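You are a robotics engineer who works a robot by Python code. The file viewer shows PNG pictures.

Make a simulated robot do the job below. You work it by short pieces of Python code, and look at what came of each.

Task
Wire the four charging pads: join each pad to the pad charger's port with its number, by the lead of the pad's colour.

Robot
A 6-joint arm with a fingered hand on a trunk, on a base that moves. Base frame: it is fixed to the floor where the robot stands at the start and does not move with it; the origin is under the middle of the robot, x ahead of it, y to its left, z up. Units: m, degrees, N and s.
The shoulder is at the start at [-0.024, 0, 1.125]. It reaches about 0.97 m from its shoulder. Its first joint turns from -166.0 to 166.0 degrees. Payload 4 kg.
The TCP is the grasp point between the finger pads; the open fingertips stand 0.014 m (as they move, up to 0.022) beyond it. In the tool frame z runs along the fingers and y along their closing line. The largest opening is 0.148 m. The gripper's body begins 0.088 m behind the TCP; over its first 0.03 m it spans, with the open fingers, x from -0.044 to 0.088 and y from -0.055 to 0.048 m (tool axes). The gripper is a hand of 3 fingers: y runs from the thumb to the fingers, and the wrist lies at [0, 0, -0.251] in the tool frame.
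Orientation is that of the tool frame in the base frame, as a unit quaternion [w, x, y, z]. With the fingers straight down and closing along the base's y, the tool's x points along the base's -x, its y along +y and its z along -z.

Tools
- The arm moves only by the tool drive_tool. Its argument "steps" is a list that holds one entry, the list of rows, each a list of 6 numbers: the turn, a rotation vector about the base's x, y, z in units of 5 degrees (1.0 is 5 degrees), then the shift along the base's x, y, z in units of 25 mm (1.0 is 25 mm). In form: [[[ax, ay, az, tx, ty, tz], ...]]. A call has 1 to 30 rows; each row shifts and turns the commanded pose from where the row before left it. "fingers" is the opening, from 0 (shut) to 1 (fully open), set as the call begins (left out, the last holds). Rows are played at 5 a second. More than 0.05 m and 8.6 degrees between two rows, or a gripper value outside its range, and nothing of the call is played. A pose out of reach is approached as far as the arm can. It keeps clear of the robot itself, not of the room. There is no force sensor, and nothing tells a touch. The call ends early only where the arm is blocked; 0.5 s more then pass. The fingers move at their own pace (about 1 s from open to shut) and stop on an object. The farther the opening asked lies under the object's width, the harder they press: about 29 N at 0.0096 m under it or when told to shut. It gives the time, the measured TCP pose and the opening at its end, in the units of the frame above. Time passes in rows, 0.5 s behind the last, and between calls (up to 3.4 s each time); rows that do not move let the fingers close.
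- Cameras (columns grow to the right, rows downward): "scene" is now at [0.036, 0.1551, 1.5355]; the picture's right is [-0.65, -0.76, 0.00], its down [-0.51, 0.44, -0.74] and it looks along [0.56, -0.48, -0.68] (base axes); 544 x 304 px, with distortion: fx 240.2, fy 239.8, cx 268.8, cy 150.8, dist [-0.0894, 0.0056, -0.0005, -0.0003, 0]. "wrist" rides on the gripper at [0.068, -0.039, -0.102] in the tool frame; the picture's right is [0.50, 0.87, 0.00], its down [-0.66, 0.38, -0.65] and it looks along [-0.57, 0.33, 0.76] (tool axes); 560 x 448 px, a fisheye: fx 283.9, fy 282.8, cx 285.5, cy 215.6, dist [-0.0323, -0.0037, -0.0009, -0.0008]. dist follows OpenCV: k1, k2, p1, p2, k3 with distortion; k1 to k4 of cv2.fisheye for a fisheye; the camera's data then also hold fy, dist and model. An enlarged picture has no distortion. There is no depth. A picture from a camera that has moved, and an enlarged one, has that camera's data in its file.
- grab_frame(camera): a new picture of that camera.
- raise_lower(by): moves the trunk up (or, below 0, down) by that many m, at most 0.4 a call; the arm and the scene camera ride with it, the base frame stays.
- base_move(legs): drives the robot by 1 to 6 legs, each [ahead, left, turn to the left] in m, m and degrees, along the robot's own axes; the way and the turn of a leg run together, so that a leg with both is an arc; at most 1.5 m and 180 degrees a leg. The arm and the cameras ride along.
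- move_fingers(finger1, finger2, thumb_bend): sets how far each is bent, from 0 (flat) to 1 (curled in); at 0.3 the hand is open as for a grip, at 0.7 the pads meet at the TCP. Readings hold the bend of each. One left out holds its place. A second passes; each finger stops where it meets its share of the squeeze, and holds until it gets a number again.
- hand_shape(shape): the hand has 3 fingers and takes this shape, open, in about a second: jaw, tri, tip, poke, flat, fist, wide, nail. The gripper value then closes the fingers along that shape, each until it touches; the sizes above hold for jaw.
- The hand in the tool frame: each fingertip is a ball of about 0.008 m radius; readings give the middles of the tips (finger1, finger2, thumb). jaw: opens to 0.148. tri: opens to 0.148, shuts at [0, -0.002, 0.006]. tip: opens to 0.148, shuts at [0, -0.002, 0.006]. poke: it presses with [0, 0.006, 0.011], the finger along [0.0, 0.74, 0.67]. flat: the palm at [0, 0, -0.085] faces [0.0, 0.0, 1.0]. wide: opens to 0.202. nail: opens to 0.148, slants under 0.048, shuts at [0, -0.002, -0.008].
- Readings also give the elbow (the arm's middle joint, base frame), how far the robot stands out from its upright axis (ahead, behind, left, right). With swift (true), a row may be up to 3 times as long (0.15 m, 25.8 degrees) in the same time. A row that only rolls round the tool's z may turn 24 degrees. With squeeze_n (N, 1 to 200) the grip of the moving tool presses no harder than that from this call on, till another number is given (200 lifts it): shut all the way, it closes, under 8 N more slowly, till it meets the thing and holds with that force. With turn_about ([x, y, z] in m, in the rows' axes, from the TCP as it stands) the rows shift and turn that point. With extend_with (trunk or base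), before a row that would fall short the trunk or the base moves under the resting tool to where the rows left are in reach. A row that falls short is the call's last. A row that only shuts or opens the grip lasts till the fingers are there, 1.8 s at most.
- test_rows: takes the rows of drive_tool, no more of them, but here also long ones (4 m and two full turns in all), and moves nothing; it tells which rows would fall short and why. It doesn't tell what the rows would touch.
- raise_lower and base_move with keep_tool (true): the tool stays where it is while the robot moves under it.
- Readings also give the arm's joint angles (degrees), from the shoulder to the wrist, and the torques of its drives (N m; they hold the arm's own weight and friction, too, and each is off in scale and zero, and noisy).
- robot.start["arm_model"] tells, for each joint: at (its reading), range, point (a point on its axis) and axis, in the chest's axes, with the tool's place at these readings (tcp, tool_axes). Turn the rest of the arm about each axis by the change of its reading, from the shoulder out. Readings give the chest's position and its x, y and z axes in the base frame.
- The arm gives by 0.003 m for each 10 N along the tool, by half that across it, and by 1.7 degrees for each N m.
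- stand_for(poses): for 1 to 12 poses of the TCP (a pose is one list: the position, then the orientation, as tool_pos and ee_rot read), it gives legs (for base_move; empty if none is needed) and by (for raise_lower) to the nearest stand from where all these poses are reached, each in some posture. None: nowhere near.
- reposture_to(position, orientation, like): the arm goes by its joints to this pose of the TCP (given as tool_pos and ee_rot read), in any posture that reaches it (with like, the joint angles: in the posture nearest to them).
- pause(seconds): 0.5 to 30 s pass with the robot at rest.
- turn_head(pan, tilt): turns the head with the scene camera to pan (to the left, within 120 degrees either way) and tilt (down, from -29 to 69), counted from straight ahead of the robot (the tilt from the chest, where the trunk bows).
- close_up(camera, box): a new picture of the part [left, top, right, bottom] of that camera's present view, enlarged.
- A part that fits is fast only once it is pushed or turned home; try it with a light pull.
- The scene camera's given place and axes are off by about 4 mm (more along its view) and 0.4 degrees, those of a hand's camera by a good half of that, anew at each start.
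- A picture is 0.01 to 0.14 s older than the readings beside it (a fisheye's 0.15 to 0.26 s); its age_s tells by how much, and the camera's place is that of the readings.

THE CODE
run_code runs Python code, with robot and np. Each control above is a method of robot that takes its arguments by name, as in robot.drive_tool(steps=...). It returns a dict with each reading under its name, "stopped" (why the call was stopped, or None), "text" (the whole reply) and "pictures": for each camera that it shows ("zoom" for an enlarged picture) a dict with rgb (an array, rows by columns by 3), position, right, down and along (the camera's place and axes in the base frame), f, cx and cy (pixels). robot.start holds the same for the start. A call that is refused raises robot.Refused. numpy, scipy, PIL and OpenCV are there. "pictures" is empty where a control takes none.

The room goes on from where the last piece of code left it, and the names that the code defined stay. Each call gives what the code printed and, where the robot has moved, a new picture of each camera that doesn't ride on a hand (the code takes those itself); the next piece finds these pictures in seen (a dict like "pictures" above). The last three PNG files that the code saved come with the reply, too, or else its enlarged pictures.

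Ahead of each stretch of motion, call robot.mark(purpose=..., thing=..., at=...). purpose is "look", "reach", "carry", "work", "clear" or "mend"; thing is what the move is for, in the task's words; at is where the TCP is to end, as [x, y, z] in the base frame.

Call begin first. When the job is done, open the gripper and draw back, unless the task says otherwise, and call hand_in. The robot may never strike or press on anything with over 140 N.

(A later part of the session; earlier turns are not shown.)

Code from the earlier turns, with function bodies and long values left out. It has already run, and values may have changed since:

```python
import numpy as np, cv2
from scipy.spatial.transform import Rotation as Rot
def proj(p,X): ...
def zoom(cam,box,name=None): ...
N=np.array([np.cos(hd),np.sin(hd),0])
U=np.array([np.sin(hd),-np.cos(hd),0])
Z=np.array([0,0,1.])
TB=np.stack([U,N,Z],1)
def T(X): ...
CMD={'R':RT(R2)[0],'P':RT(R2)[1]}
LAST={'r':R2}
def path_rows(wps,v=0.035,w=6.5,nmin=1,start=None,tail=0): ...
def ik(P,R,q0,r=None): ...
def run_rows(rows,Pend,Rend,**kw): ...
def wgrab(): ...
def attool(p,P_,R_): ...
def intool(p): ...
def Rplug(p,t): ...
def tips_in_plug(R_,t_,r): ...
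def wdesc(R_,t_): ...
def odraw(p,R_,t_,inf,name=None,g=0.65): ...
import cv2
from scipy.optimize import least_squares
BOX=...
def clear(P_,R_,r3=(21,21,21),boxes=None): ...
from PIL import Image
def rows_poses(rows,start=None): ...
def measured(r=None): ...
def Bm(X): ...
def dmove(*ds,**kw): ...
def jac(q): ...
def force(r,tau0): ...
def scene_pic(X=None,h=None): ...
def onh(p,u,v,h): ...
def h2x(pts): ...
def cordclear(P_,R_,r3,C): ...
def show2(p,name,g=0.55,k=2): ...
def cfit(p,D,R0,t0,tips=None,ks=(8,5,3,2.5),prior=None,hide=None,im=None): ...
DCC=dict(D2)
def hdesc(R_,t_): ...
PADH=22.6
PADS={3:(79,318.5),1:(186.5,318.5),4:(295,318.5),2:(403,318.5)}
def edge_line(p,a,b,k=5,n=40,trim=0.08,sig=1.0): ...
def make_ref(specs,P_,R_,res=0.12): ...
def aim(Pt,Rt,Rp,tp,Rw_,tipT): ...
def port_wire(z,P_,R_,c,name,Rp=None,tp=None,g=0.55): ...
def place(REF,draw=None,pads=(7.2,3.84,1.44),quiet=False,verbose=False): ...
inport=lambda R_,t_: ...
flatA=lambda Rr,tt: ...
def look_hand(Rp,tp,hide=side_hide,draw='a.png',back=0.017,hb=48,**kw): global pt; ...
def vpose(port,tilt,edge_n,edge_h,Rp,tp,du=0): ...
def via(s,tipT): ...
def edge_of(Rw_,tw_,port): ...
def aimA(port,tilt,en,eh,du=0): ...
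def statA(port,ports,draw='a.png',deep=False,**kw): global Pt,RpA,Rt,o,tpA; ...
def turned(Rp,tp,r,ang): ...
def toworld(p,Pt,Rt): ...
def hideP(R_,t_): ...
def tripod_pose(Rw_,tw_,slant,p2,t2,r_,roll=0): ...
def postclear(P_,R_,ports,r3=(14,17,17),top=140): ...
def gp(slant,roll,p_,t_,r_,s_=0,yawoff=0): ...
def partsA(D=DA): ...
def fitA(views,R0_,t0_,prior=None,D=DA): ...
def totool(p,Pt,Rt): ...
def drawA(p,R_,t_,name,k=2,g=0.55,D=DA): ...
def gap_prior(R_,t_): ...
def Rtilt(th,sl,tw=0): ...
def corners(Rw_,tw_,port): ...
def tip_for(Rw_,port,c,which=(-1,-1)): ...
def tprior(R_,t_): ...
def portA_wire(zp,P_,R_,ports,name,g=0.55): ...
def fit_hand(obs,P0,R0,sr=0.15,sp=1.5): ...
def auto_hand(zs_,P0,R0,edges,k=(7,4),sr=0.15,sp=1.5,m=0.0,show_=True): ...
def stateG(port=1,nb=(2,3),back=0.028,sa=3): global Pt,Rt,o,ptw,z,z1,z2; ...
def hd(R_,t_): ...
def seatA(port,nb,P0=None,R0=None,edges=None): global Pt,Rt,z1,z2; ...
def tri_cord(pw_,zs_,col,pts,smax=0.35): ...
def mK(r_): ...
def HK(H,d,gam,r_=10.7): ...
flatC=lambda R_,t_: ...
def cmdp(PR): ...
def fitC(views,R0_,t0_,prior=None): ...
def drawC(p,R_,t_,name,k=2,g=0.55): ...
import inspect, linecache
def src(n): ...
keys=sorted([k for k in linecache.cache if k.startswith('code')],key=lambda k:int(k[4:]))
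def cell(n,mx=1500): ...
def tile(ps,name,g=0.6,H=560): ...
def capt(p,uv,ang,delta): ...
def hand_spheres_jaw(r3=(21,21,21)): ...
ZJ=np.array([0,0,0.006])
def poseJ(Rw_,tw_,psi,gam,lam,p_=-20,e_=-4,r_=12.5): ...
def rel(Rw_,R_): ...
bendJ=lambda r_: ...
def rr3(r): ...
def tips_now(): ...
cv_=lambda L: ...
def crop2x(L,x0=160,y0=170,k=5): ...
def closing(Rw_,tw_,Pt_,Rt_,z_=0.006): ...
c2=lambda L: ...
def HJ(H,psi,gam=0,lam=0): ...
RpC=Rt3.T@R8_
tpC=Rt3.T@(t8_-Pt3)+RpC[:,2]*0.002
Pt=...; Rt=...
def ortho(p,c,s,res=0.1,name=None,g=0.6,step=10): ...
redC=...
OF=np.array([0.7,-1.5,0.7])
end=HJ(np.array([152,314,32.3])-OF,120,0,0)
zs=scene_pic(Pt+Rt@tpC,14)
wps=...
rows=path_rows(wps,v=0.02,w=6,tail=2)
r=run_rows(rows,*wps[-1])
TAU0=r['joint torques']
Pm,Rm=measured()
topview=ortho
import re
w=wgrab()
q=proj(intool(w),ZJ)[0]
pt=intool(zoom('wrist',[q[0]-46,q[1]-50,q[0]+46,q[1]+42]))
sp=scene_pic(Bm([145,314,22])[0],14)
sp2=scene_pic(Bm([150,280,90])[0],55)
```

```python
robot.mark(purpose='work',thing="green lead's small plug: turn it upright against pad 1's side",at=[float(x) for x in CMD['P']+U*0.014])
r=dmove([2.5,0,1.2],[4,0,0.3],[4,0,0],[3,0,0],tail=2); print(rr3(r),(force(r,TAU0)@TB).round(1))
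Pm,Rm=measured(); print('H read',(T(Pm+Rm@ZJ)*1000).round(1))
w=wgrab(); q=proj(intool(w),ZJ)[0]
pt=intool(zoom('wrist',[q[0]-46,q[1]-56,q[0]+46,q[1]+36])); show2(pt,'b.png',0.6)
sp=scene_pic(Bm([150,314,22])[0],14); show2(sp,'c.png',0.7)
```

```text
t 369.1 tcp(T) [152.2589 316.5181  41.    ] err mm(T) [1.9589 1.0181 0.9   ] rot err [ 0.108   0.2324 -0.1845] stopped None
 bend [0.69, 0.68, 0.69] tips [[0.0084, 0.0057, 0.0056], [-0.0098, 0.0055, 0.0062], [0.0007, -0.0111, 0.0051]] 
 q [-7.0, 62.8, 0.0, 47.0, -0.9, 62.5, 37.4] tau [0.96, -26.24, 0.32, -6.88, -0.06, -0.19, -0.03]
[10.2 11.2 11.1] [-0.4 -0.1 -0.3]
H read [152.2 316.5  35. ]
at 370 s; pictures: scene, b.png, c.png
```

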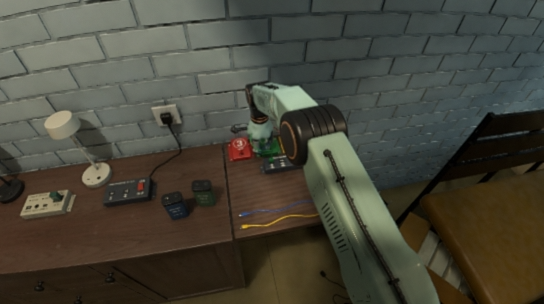

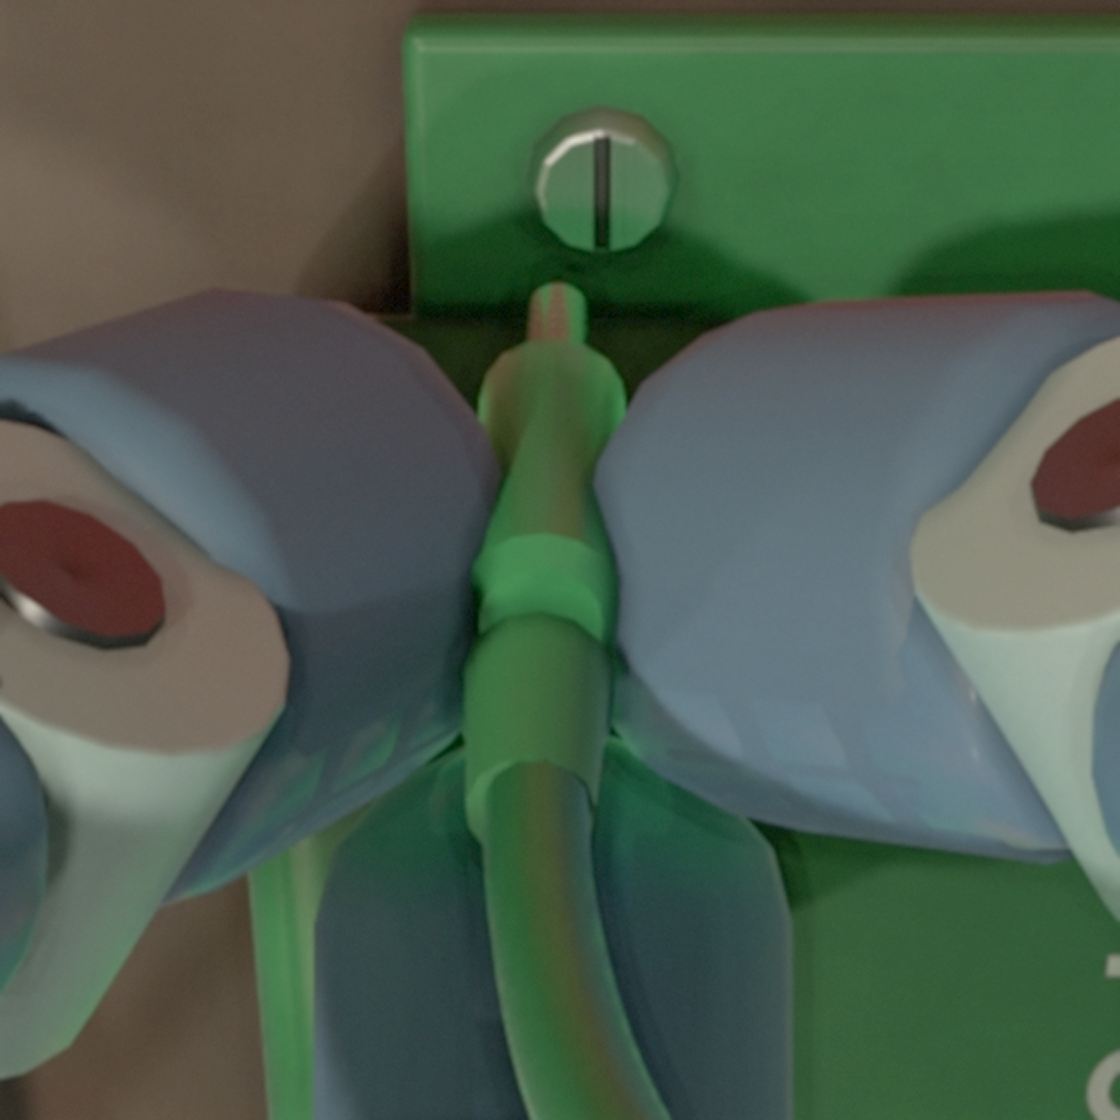

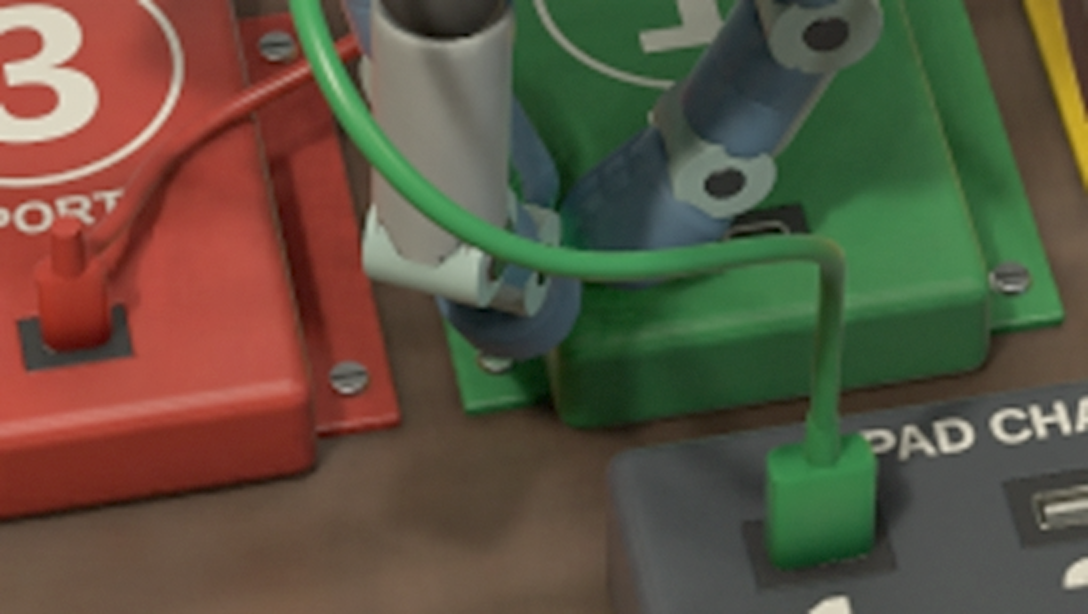

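```python
vW=(pt,{'shell':[(528,330),(530,300),(542,286),(560,283),(578,290),(586,310),(586,338)],'body':[(479,412),(487,378),(510,353),(545,342),(585,346),(612,368),(626,405)],'rel':[(467,690),(465,790),(609,680),(600,780)],'end':[(470,790),(490,770),(530,761),(570,769),(595,800)],'rear':[(500,592),(540,578),(580,585)]},1.0)
R0_=Rplug(np.array([0,0,1.]),RpC[:,1]-np.array([0,0,RpC[2,1]])); R0_=ortho(R0_)
Rh_,th_,s=fitC([vW],R0_,np.array([0.004,-0.002,0.026])); print(hdesc(Rh_,th_),s.sd.round(2),round(s.cost,1)); drawC(pt,Rh_,th_,'a.png')
print(tips_in_plug(Rh_,th_,r).round(1))
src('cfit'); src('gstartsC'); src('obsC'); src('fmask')
```

```text
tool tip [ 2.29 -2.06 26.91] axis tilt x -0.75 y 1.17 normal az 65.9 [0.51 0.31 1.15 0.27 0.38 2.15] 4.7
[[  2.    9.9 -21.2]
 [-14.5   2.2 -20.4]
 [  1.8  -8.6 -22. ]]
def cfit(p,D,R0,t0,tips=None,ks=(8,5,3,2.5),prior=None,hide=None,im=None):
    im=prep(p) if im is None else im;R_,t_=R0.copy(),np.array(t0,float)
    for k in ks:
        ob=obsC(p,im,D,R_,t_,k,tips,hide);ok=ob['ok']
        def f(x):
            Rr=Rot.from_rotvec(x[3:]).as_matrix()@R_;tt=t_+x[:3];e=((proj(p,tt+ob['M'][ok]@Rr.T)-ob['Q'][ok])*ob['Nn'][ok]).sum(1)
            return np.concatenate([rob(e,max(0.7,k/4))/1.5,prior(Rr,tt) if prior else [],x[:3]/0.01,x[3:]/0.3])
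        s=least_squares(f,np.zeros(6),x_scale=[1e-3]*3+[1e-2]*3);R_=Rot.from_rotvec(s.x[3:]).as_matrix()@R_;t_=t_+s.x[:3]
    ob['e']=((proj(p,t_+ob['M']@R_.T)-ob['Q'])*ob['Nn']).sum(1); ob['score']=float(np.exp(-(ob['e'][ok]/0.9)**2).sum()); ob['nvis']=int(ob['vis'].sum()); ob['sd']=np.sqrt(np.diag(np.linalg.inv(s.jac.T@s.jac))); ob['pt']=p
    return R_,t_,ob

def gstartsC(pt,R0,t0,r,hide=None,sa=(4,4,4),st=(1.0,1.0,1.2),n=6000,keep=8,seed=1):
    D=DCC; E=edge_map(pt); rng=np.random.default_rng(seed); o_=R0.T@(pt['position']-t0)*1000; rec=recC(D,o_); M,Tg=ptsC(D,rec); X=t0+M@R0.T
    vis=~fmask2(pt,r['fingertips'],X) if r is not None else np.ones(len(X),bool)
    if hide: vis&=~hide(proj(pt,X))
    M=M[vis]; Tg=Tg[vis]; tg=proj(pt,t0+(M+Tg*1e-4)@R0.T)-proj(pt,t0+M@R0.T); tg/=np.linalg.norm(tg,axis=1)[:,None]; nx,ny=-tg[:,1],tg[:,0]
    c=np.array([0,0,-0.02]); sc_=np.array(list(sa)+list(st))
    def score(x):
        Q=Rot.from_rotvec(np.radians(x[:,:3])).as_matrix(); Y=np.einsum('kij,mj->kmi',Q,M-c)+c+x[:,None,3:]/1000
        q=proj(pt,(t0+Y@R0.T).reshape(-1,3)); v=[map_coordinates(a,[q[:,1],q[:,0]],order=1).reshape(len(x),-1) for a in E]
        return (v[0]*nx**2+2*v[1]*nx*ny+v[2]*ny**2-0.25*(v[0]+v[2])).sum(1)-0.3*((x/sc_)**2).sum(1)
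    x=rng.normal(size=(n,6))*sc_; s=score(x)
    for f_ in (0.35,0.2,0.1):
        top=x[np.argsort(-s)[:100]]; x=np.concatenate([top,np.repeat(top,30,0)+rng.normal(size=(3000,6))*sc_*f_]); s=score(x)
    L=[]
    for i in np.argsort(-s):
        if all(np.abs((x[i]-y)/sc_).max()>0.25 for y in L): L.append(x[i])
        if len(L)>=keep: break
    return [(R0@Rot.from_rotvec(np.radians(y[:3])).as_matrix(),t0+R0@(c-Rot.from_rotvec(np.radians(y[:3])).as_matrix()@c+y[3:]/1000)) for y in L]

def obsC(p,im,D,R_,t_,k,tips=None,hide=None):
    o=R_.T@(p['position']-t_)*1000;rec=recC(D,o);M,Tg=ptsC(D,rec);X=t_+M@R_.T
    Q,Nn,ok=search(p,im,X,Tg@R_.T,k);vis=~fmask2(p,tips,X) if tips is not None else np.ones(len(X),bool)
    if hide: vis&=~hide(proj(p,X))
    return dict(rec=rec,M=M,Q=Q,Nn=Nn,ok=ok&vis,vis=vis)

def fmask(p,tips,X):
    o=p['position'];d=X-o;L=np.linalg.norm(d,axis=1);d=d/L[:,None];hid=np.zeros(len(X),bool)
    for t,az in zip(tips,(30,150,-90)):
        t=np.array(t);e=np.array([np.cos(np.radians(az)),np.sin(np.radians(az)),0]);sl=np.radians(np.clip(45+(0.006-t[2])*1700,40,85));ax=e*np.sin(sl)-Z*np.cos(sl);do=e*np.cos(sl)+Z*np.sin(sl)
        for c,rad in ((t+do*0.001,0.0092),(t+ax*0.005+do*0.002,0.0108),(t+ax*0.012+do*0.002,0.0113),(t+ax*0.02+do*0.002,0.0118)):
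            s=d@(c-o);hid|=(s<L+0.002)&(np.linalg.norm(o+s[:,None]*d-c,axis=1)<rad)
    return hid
at 370 s; pictures: a.png
```

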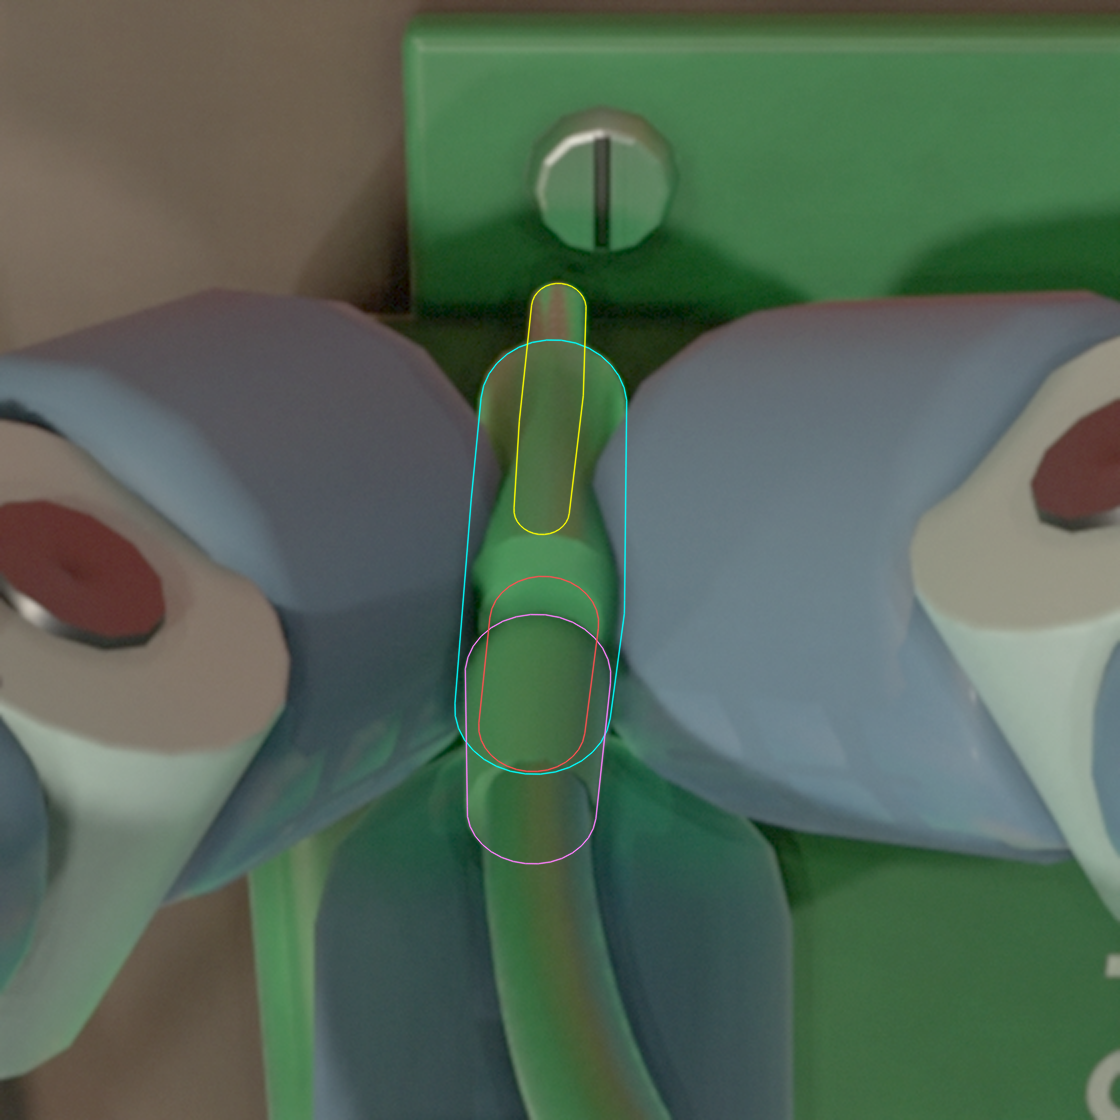

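```python
Pm,Rm=measured(); Pt=Pm+Z*0.0003; Rt=Rm
X=T(onh(toworld(pt,Pt,Rt),*h2x([(604,192)])[0],3.7))*1000; print('screw',X.round(2))
Pt=Pt+TB@np.array([143.6-X[0],318.3-X[1],0])/1000; print('true-cmd',((Pt-CMD['P'])@TB*1000).round(2))
RpC=Rot.from_rotvec(Rh_[:,2]*np.radians(-2.5)).as_matrix()@Rh_; tpC=th_; print(hdesc(RpC,tpC),wdesc(Rt@RpC,Pt+Rt@tpC))
Rv_=Rplug(-Z,N*np.sign((Rt@RpC)[:,1]@N))
hov=aim(Pt,Rt,RpC,tpC,Rv_,[185.6,318.7,PADH+12])
wps=[(CMD['P']+TB@np.array([-0.001,0,0.010]),CMD['R']),(CMD['P']+TB@np.array([0.004,0.001,0.021]),CMD['R']),(hov[0]+TB@np.array([-0.008,0,0.002]),hov[1]),hov]
rows=path_rows(wps,v=0.009,tail=2)
for P_,R_ in rows_poses(rows): print((T(P_+R_@tpC+Pt-CMD['P'])*1000).round(1),cordclear(P_,R_,(11,11,11),redC))
robot.mark(purpose='carry',thing="green lead's small plug to pad 1's port",at=[float(x) for x in hov[0]-Z*0.012])
r=run_rows(rows,*hov); print(rr3(r)); TAU0=r['joint torques']
w=wgrab(); show2(w,'a.png',0.6); q=proj(intool(w),ZJ)[0]
pt=intool(zoom('wrist',[q[0]-46,q[1]-64,q[0]+46,q[1]+28])); drawC(pt,RpC,tpC,'b.png',g=0.6)
```

```text
screw [146.17 318.27   3.7 ]
true-cmd [-0.61  1.05  1.2 ]
tool tip [ 2.29 -2.06 26.91] axis tilt x -0.75 y 1.17 normal az 63.4 tip [146.56 315.97  14.4 ] axis [ 0.018  0.013 -1.   ] (yaw 36.5) top [0.063 0.998 0.014]
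[146.3 315.9  17.9] (21.9, 5)
[147.  316.1  25.4] (26.7, 5)
[150.5 316.7  32.5] (31.9, 5)
[157.4 317.3  35.6] (31.0, 31)
[166.  317.9  36.1] (22.0, 31)
[174.7 318.4  36.2] (13.0, 31)
[182.3 318.6  35.4] (5.3, 31)
[185.7 318.6  34.6] (1.9, 31)
[185.7 318.6  34.6] (1.9, 31)
[185.7 318.6  34.6] (1.9, 31)
t 372.5 tcp(T) [191.3413 319.6829  60.    ] err mm(T) [ 1.5953  0.8793 -0.2296] rot err [ 0.0625 -0.082  -0.2261] stopped None
 bend [0.69, 0.68, 0.69] tips [[0.0084, 0.0057, 0.0056], [-0.0086, 0.0051, 0.0062], [0.0002, -0.0096, 0.0065]] 
 q [-3.5, 61.7, 0.0, 45.8, 0.5, 65.5, 29.8] tau [1.0, -26.49, 0.38, -6.51, -0.02, -0.22, -0.06]
[10.2 10.   9.6]
at 373 s; pictures: scene, a.png, b.png
```

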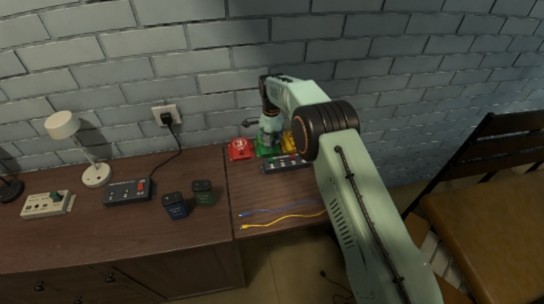

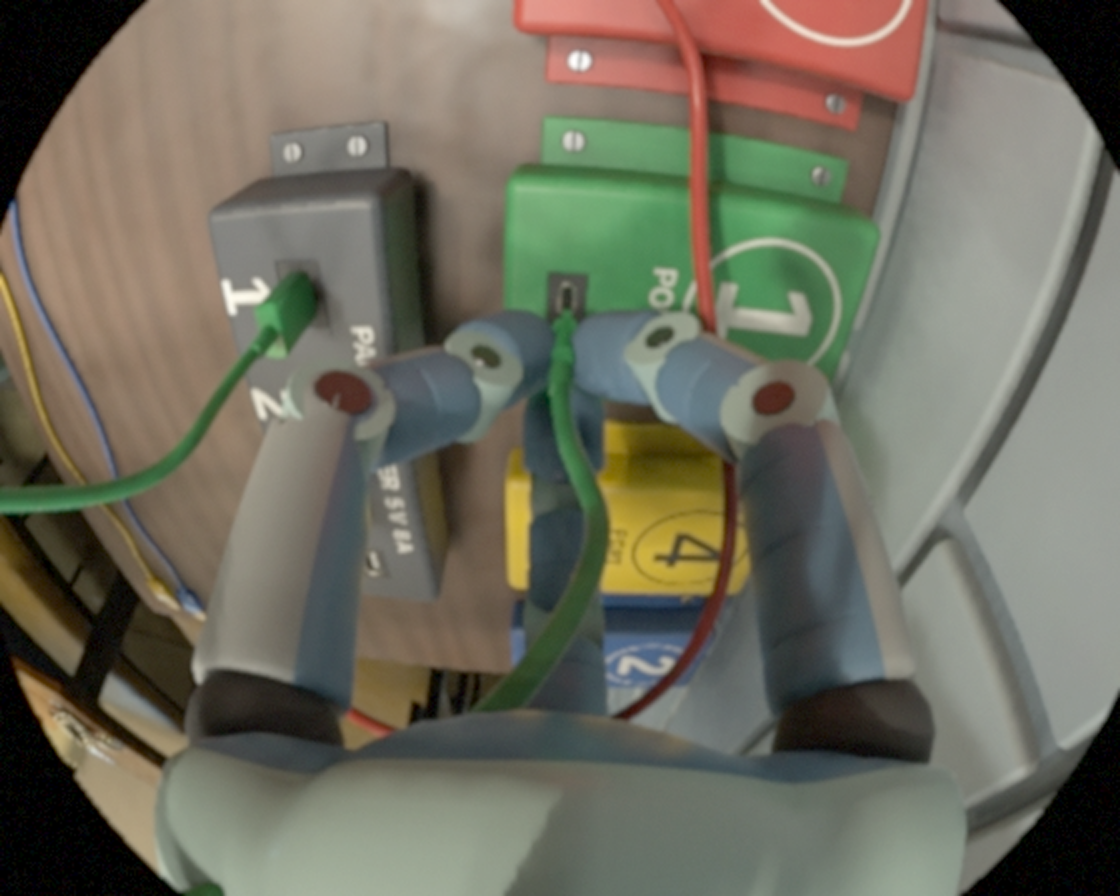

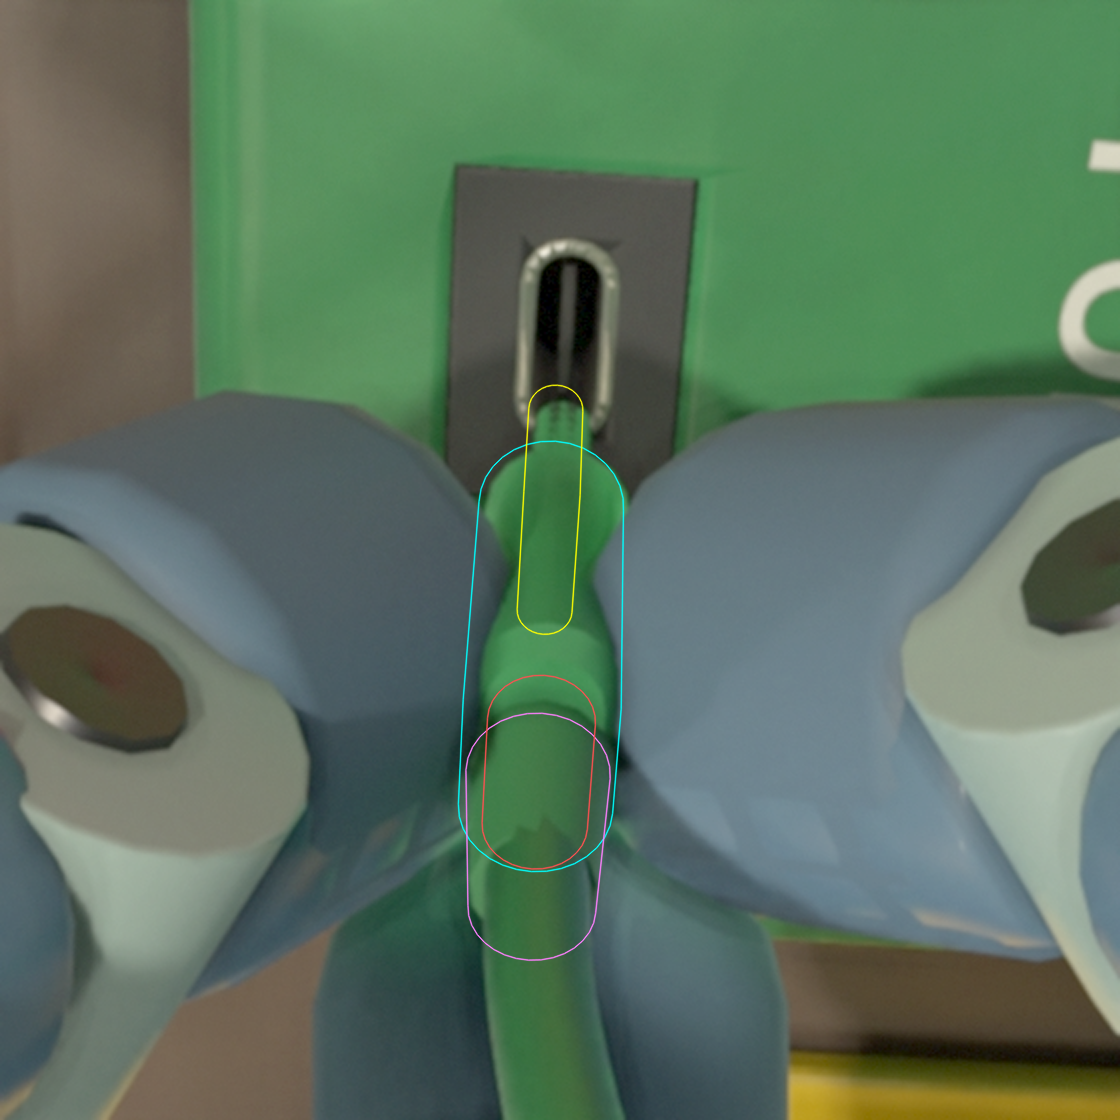

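```python
def crop(p,x0,y0,w_,h_,k,name,g=0.6):
    im=(255*(p['rgb']/255.)**g).astype(np.uint8)[y0:y0+h_,x0:x0+w_]; im=cv2.resize(im,None,fx=k,fy=k,interpolation=cv2.INTER_CUBIC)
    if name: Image.fromarray(im).save(name)
    return im
q=proj(intool(wgrab()),ZJ)[0]
pt=intool(zoom('wrist',[q[0]-46,q[1]-64,q[0]+46,q[1]+28]))
crop(pt,200,70,170,280,4,'a.png')
sp=scene_pic(Bm([187,318,32])[0],10); show2(sp,'c.png',0.7)
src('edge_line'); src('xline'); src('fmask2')
```

```text
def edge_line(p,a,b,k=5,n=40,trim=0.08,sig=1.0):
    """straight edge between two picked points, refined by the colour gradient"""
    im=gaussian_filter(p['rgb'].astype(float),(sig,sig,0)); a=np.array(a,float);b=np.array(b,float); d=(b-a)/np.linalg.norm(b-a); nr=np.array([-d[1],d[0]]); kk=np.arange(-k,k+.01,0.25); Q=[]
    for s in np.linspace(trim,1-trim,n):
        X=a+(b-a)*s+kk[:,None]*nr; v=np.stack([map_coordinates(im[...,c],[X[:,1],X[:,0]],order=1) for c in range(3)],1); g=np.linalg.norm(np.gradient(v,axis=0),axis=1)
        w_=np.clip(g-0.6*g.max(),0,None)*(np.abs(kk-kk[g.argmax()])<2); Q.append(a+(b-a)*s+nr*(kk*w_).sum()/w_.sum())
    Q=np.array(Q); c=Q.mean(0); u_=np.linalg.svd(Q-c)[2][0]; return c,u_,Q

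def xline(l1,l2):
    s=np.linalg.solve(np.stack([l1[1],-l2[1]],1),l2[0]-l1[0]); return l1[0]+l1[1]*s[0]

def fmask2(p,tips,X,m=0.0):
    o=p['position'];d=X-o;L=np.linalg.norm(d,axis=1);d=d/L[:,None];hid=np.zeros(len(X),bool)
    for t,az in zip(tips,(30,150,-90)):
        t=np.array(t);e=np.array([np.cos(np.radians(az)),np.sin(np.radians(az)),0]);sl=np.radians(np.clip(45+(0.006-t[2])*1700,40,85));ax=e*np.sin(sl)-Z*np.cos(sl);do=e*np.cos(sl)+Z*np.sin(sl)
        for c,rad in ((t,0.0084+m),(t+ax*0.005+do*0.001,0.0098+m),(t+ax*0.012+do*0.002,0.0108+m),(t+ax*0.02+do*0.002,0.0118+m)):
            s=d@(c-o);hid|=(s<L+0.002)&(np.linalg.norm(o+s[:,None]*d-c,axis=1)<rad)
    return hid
at 373 s; pictures: a.png, c.png
```

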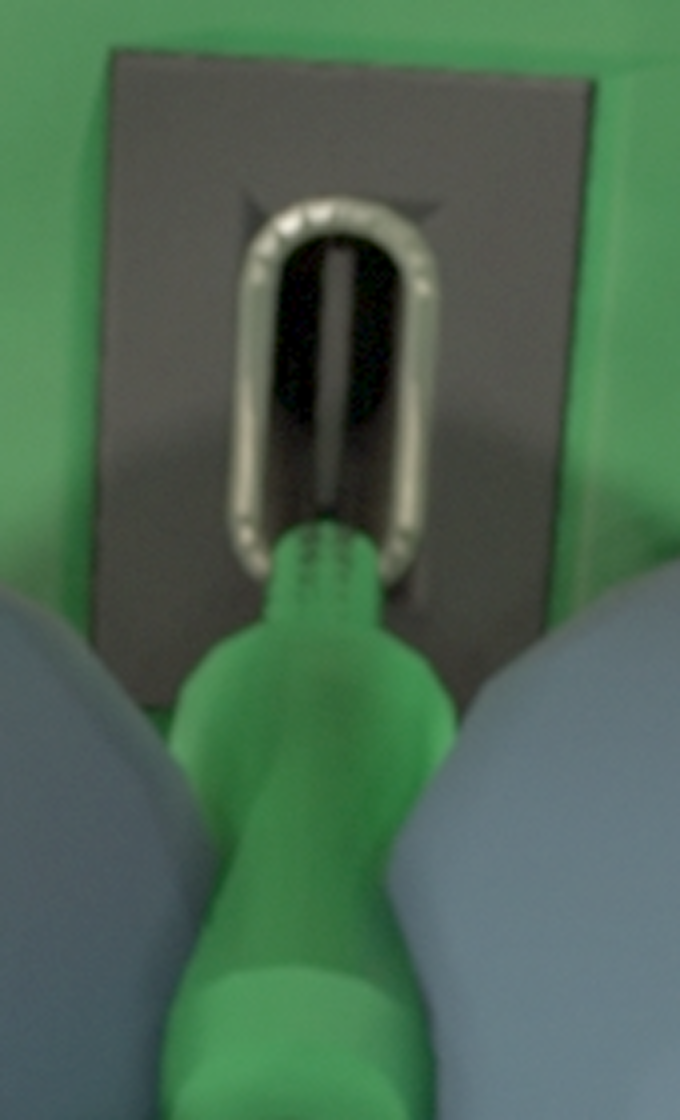

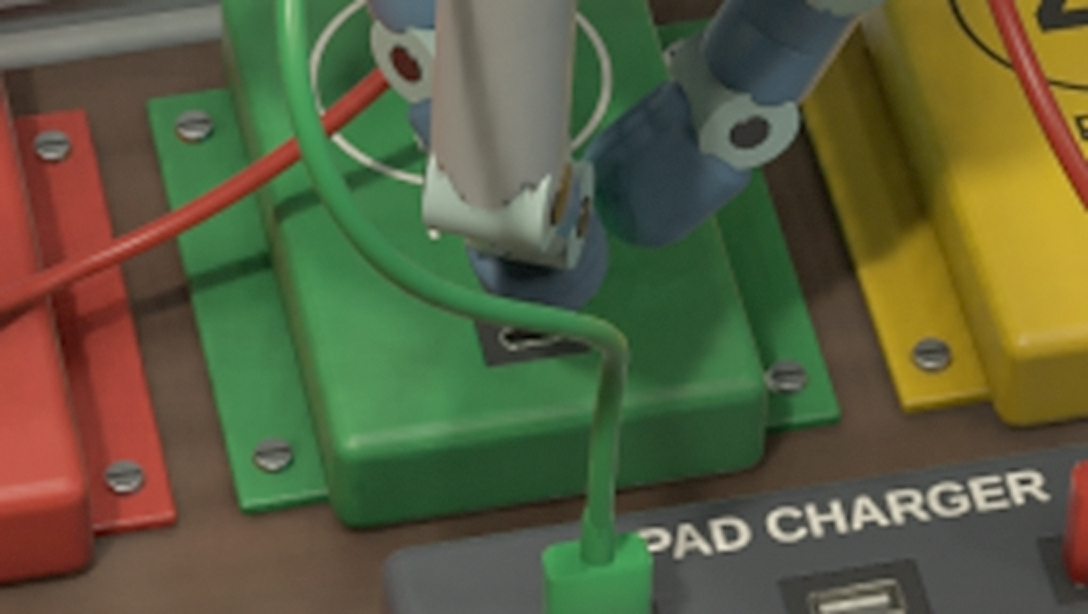

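```python
def c1x(L,x0,y0,k): L=np.array(L,float); return np.c_[(L[:,0]+0.5)/k-0.5+x0,(L[:,1]+0.5)/k-0.5+y0]
def to2x(L): return (np.array(L)+0.5)*2-0.5
def fit_pad(zt,port,edges,extra=(),P0=None,R0=None,sh=1.0):
    """zt: picture in the tool frame; edges: {'L','R','N','F'}: pixel lists on the plate's sides; extra: (picture, pixel, point)"""
    c=np.r_[PADS[port],PADH]
    def posef(x): return P0+TB@x[:3]/1000,Rot.from_rotvec(TB@np.radians(x[3:])).as_matrix()@R0
    def f(x):
        P_,R_=posef(x); pw_=toworld(zt,P_,R_); res=[]
        for k_,pts in edges.items():
            for q in pts:
                X=T(onh(pw_,q[0],q[1],PADH))*1000-c; res.append({'L':X[0]+8.5,'R':X[0]-8.5,'N':X[1]+5.6,'F':X[1]-5.6}[k_]/(0.03*np.sqrt(len(pts))))
        for z_,q,X0 in extra: res+=list((T(onh(toworld(z_,P_,R_),q[0],q[1],X0[2]))*1000-X0)[:2]/0.25)
        return np.r_[res,x[:2]/3,x[2]/sh,x[3:5]/0.2,x[5]/0.4]
    s=least_squares(f,np.zeros(6),loss='soft_l1'); P_,R_=posef(s.x)
    print('true-cmd',((P_-CMD['P'])@TB*1000).round(2),'true-read',((P_-measured()[0])@TB*1000).round(2),'rot',s.x[3:].round(2),'sd',np.sqrt(np.diag(np.linalg.inv(s.jac.T@s.jac)))[:3].round(2),'extra',s.fun[-6-2*len(extra):-6].round(1))
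    return P_,R_
cs=c1x([(110,47),(596,78),(551,625),(89,630),(137,708),(165,711)],200,70,4)
ed={'L':edge_line(pt,cs[0],cs[1],k=2.5,n=12)[2],'F':edge_line(pt,cs[1],cs[2],k=2.5,n=12)[2],'N':edge_line(pt,cs[0],cs[3],k=2.5,n=12)[2],'R':cs[4:]}
Pm,Rm=measured(); wf=wgrab()
def screw_pix(X0,P_,R_,name=None):
    q=proj(attool(wf,P_,R_),Bm(X0))[0]; cq=np.clip(q,47,[512,400]); z_=intool(zoom('wrist',[cq[0]-46,cq[1]-46,cq[0]+46,cq[1]+46])); return z_
zsc=screw_pix([143.6,318.3,3.7],Pm,Rm); topview(toworld(zsc,Pm,Rm),(145,318,3.7),(12,12),0.04,'a.png',step=2)
Pt,Rt=fit_pad(pt,1,ed,P0=Pm+Z*0.0005,R0=Rm)
topview(toworld(zsc,Pt,Rt),(143.6,318.3,3.7),(8,8),0.025,'a.png',step=1)
vW=(pt,{'shell':to2x(c1x([(267,610),(269,575),(280,540),(305,522),(330,519),(360,528),(379,555),(382,610)],200,70,4)),'body':to2x(c1x([(168,750),(180,695),(215,650),(262,625),(385,632),(425,662),(450,705),(457,730)],200,70,4)),'rel':[(470,790),(471,880),(610,770)],'rear':[(500,690),(545,672),(585,683)]},1.0)
pr=lambda R_,t_:[((t_-R_[:,2]*0.021)[2]-(tpC-RpC[:,2]*0.021)[2])/0.0006,(np.degrees(np.arctan2(R_[1,1],R_[0,1]))-61)/3]
Rh_,th_,s=fitC([vW],RpC,tpC,prior=pr); print(hdesc(Rh_,th_),s.sd.round(2),round(s.cost,1)); print(wdesc(Rt@Rh_,Pt+Rt@th_))
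y0=proj(pt,th_-Rh_[:,2]*0.0245)[0,1]+25
Rh_,th_,ob=cfit(pt,DCC,Rh_,th_,r['fingertips'],ks=(3,2.5),prior=pr,hide=lambda q:q[:,1]>y0+20); odraw(pt,Rh_,th_,ob,'b.png'); print(hdesc(Rh_,th_),round(ob['score']),ob['nvis']); print(wdesc(Rt@Rh_,Pt+Rt@th_))
port_wire(pt,Pt,Rt,[*PADS[1],PADH],'c.png',Rh_,th_)
```

```text
true-cmd [-0.38  0.72  0.56] true-read [-1.98 -0.16  0.79] rot [-0.03 -0.11  0.07] sd [0.17 0.14 0.35] extra []
tool tip [ 1.85 -1.46 26.84] axis tilt x -2.32 y 2.45 normal az 63.7 [0.28 0.18 0.57 0.19 0.28 2.34] 3.7
tip [186.7  318.68  33.99] axis [ 0.042  0.007 -0.999] (yaw 9.1) top [0.003 1.    0.007]
tool tip [ 1.82 -1.31 26.84] axis tilt x -2.70 y 3.07 normal az 61.4 43 78
tip [186.8  318.8   33.99] axis [ 0.053  0.013 -0.999] (yaw 14.3) top [-0.036  0.999  0.012]
at 373 s; pictures: a.png, b.png, c.png
```

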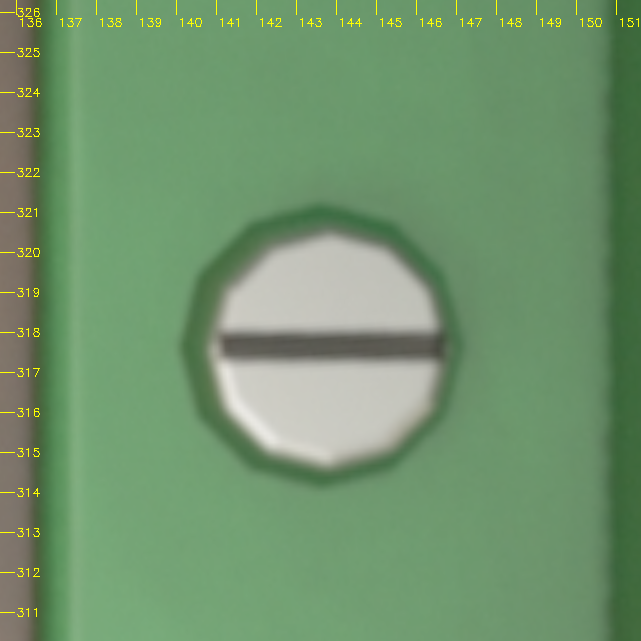

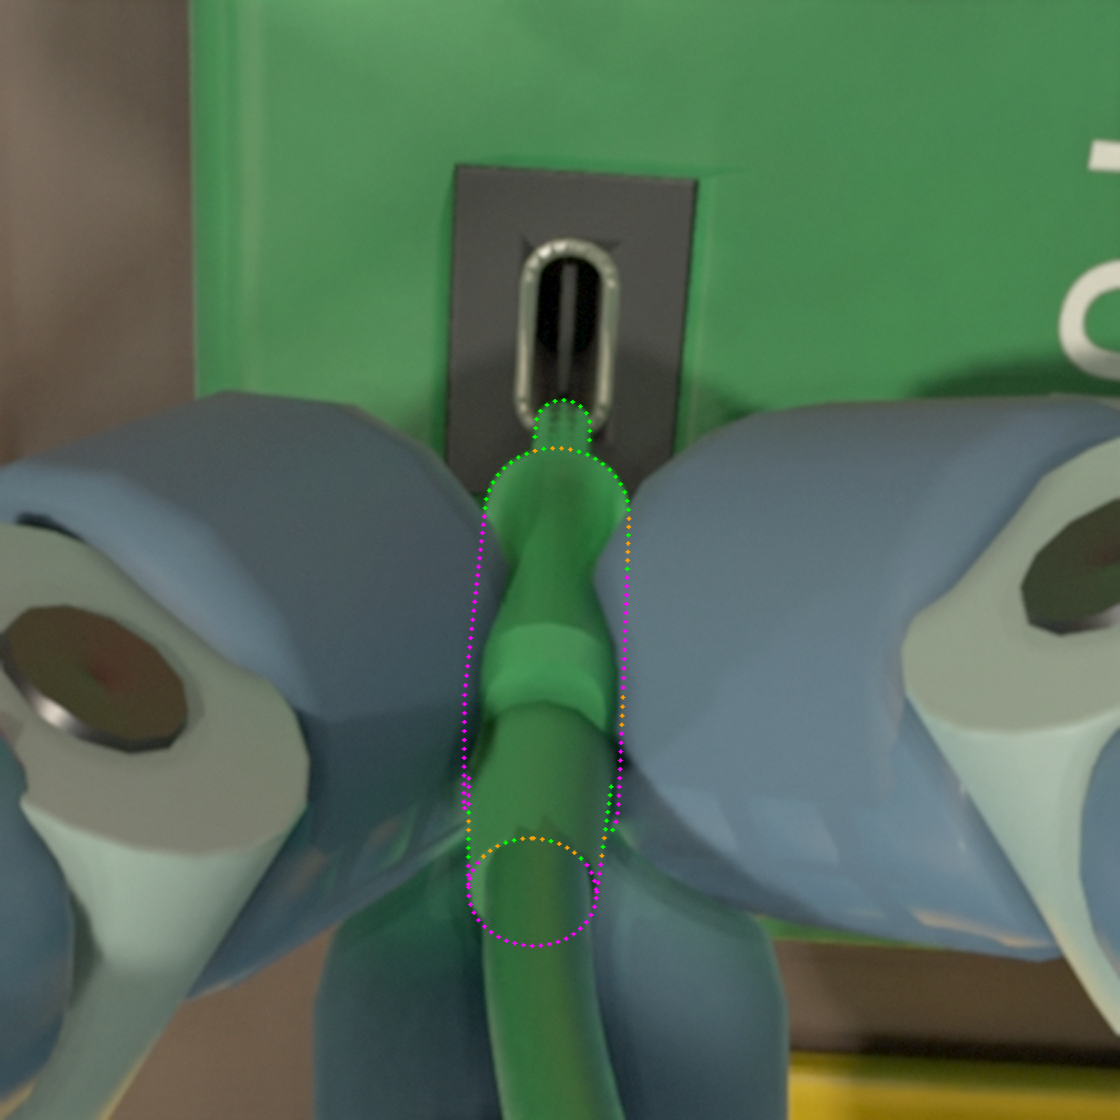

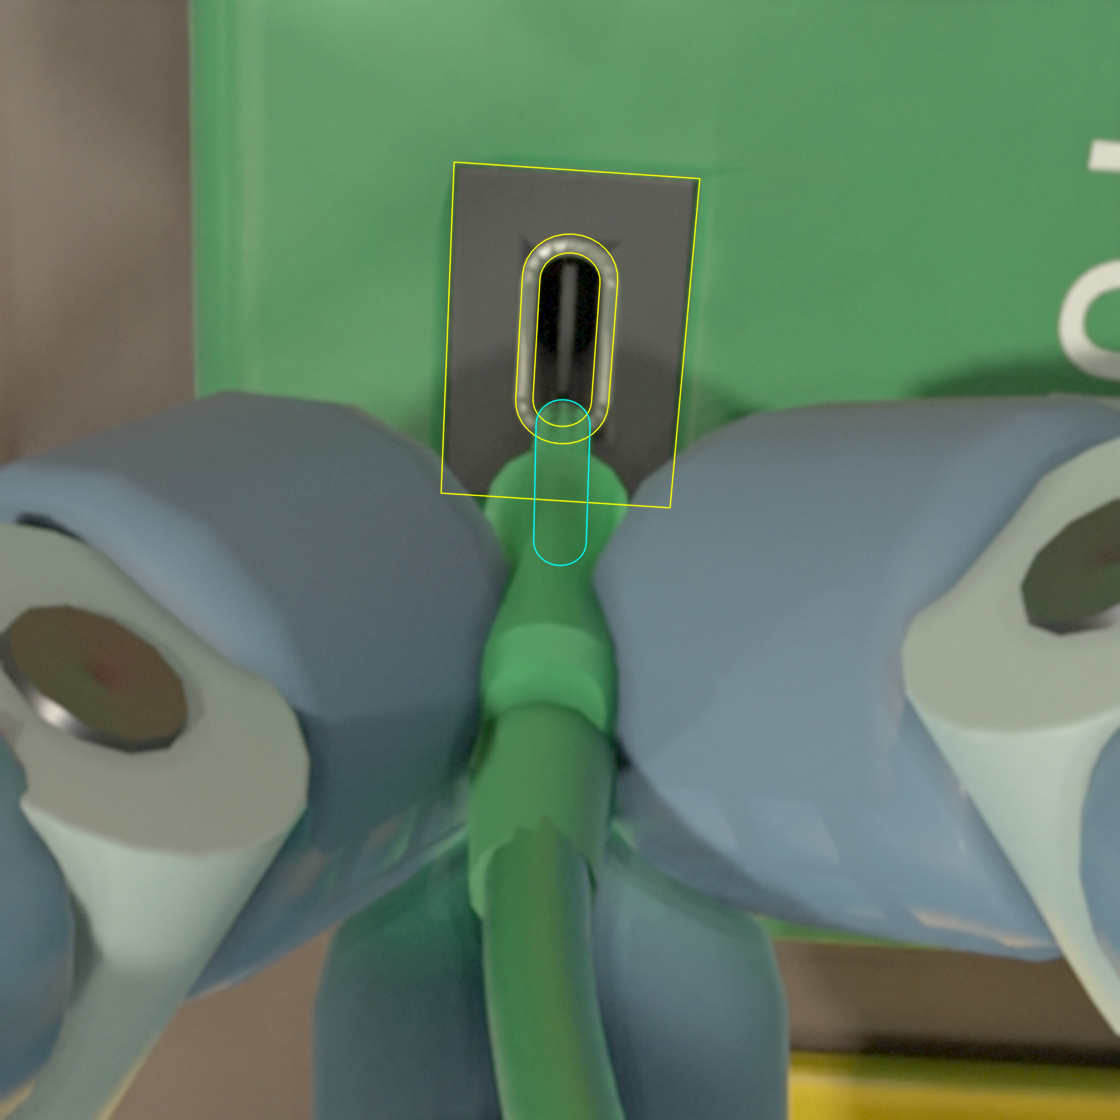

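```python
RpC=Rot.from_matrix([Rh_,Rot.from_rotvec(Rh_[:,2]*np.radians(1.0)).as_matrix()@Rh_]).mean().as_matrix(); tpC=th_
def padspecs(i):
    u,n=PADS[i]; return [('port',(u-3.6,n,PADH),(7.2,7.8)),('screw',(u-41.8,n-1.05,3.7),(4.8,4.8)),('flange',(u-48.0,n-9.5,2.5),(3.6,3.6)),('P',(u-9.0,n+26.3,PADH),(5.4,4.8)),('screwB',(u-41.8,n+66,3.7),(4.8,4.8))]
REF=make_ref(padspecs(1)+[('s3',(120.8,317.5,3.7),(4.8,4.8)),('cs',(144,255,4.5),(6,6)),('g1',(180,373.6,PADH),(8.4,15.6))],Pt,Rt); print([p_['nm'] for p_ in REF['p']])
Pt,Rt=place(REF,'a.png')
Rv_=Rplug(-Z,N)
g=aim(Pt,Rt,RpC,tpC,Rv_,[185.5,318.7,PADH+2.5]); rows=path_rows([g],v=0.004,w=2,tail=2)
r=run_rows(rows,*g); TAU0=r['joint torques']
def look_C(port,draw='b.png',fit=True):
    global Pt,Rt,pt,Rh_,th_
    r=LAST['r']; Pt,Rt=place(REF); q=proj(intool(wgrab()),tpC-RpC[:,2]*0.012)[0]; pt=intool(zoom('wrist',[q[0]-46,q[1]-46,q[0]+46,q[1]+46]))
    Rh_,th_=RpC,tpC
    if fit:
        pr=lambda R_,t_:[((t_-R_[:,2]*0.021)[2]-(tpC-RpC[:,2]*0.021)[2])/0.0006,np.degrees(R_[:,0]@RpC[:,1])/2]
        y0=proj(pt,tpC-RpC[:,2]*0.0245)[0,1]+45
        Rh_,th_,ob=cfit(pt,DCC,RpC,tpC,r['fingertips'],ks=(6,4,2.5),prior=pr,hide=lambda q:q[:,1]>y0); odraw(pt,Rh_,th_,ob,draw); print(hdesc(Rh_,th_),round(ob['score']),ob['nvis'])
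    print(wdesc(Rt@Rh_,Pt+Rt@th_),'force',(force(r,TAU0)@TB).round(1),rr3(r))
    q=proj(pt,th_-Rh_[:,2]*0.003)[0]; port_wire(pt,Pt,Rt,[*PADS[port],PADH],'c.png',Rh_,th_)
    a=np.array(Image.open('c.png')); x0,y0=int(q[0]*2)-160,int(q[1]*2)-170; b=cv2.resize((255*(pt['rgb']/255.)**0.55).astype(np.uint8),None,fx=2,fy=2,interpolation=cv2.INTER_CUBIC)
    Image.fromarray(cv2.resize(np.hstack([b[y0:y0+360,x0:x0+320],a[y0:y0+360,x0:x0+320]]),None,fx=2,fy=2,interpolation=cv2.INTER_CUBIC)).save('c.png')
look_C(1)
```

```text
['port', 'screw', 'flange', 'P', 'screwB', 's3', 'cs', 'g1']
place: true-read [-1.98 -0.18  0.8 ] true-cmd [-0.38  0.7   0.57] rot [ 0.03 -0.01  0.01] sd [0.17 0.07 0.16]
    [('port', 1.0, [0.02, 0.0]), ('screw', 1.0, [0.0, 0.01]), ('flange', 0.99, [-0.01, -0.01]), ('P', 1.0, [-0.01, -0.01]), ('screwB', 0.97, [-0.02, -0.01]), ('s3', 0.99, [0.0, 0.0]), ('cs', 0.98, [-0.01, 0.0]), ('g1', 0.98, [-0.0, -0.0])]
t 373.8 tcp(T) [191.2907 320.1903  50.6   ] err mm(T) [ 1.4023  1.2174 -0.5464] rot err [ 0.0757 -0.3085  0.2357] stopped None
 bend [0.69, 0.68, 0.69] tips [[0.0084, 0.0057, 0.0056], [-0.0086, 0.0051, 0.0062], [0.0002, -0.0096, 0.0065]] 
 q [-2.4, 63.2, 0.0, 44.3, 3.8, 66.3, 28.5] tau [1.23, -27.16, 0.45, -6.31, 0.08, -0.21, -0.04]
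place: true-read [-1.5  -1.12  1.02] true-cmd [-0.1   0.1   0.48] rot [-0.1  -0.01 -0.13] sd [0.14 0.06 0.16]
    [('port', 0.68, [-0.01, 0.0]), ('screw', 0.98, [-0.04, -0.05]), ('flange', 0.98, [0.05, 0.03]), ('P', 0.97, [-0.0, -0.02]), ('screwB', 0.96, [0.02, 0.04]), ('s3', 0.99, [-0.03, -0.01]), ('cs', 0.99, [0.02, 0.0]), ('g1', 0.81, [0.0, -0.01])]
tool tip [ 1.81 -1.33 26.83] axis tilt x -2.80 y 3.11 normal az 61.9 45 76
tip [185.89 318.01  25.01] axis [ 0.006 -0.002 -1.   ] (yaw -20.1) top [-0.006  1.    -0.002] force [0. 0. 0.] [10.2 10.   9.6]
at 374 s; pictures: scene, a.png, b.png, c.png
```

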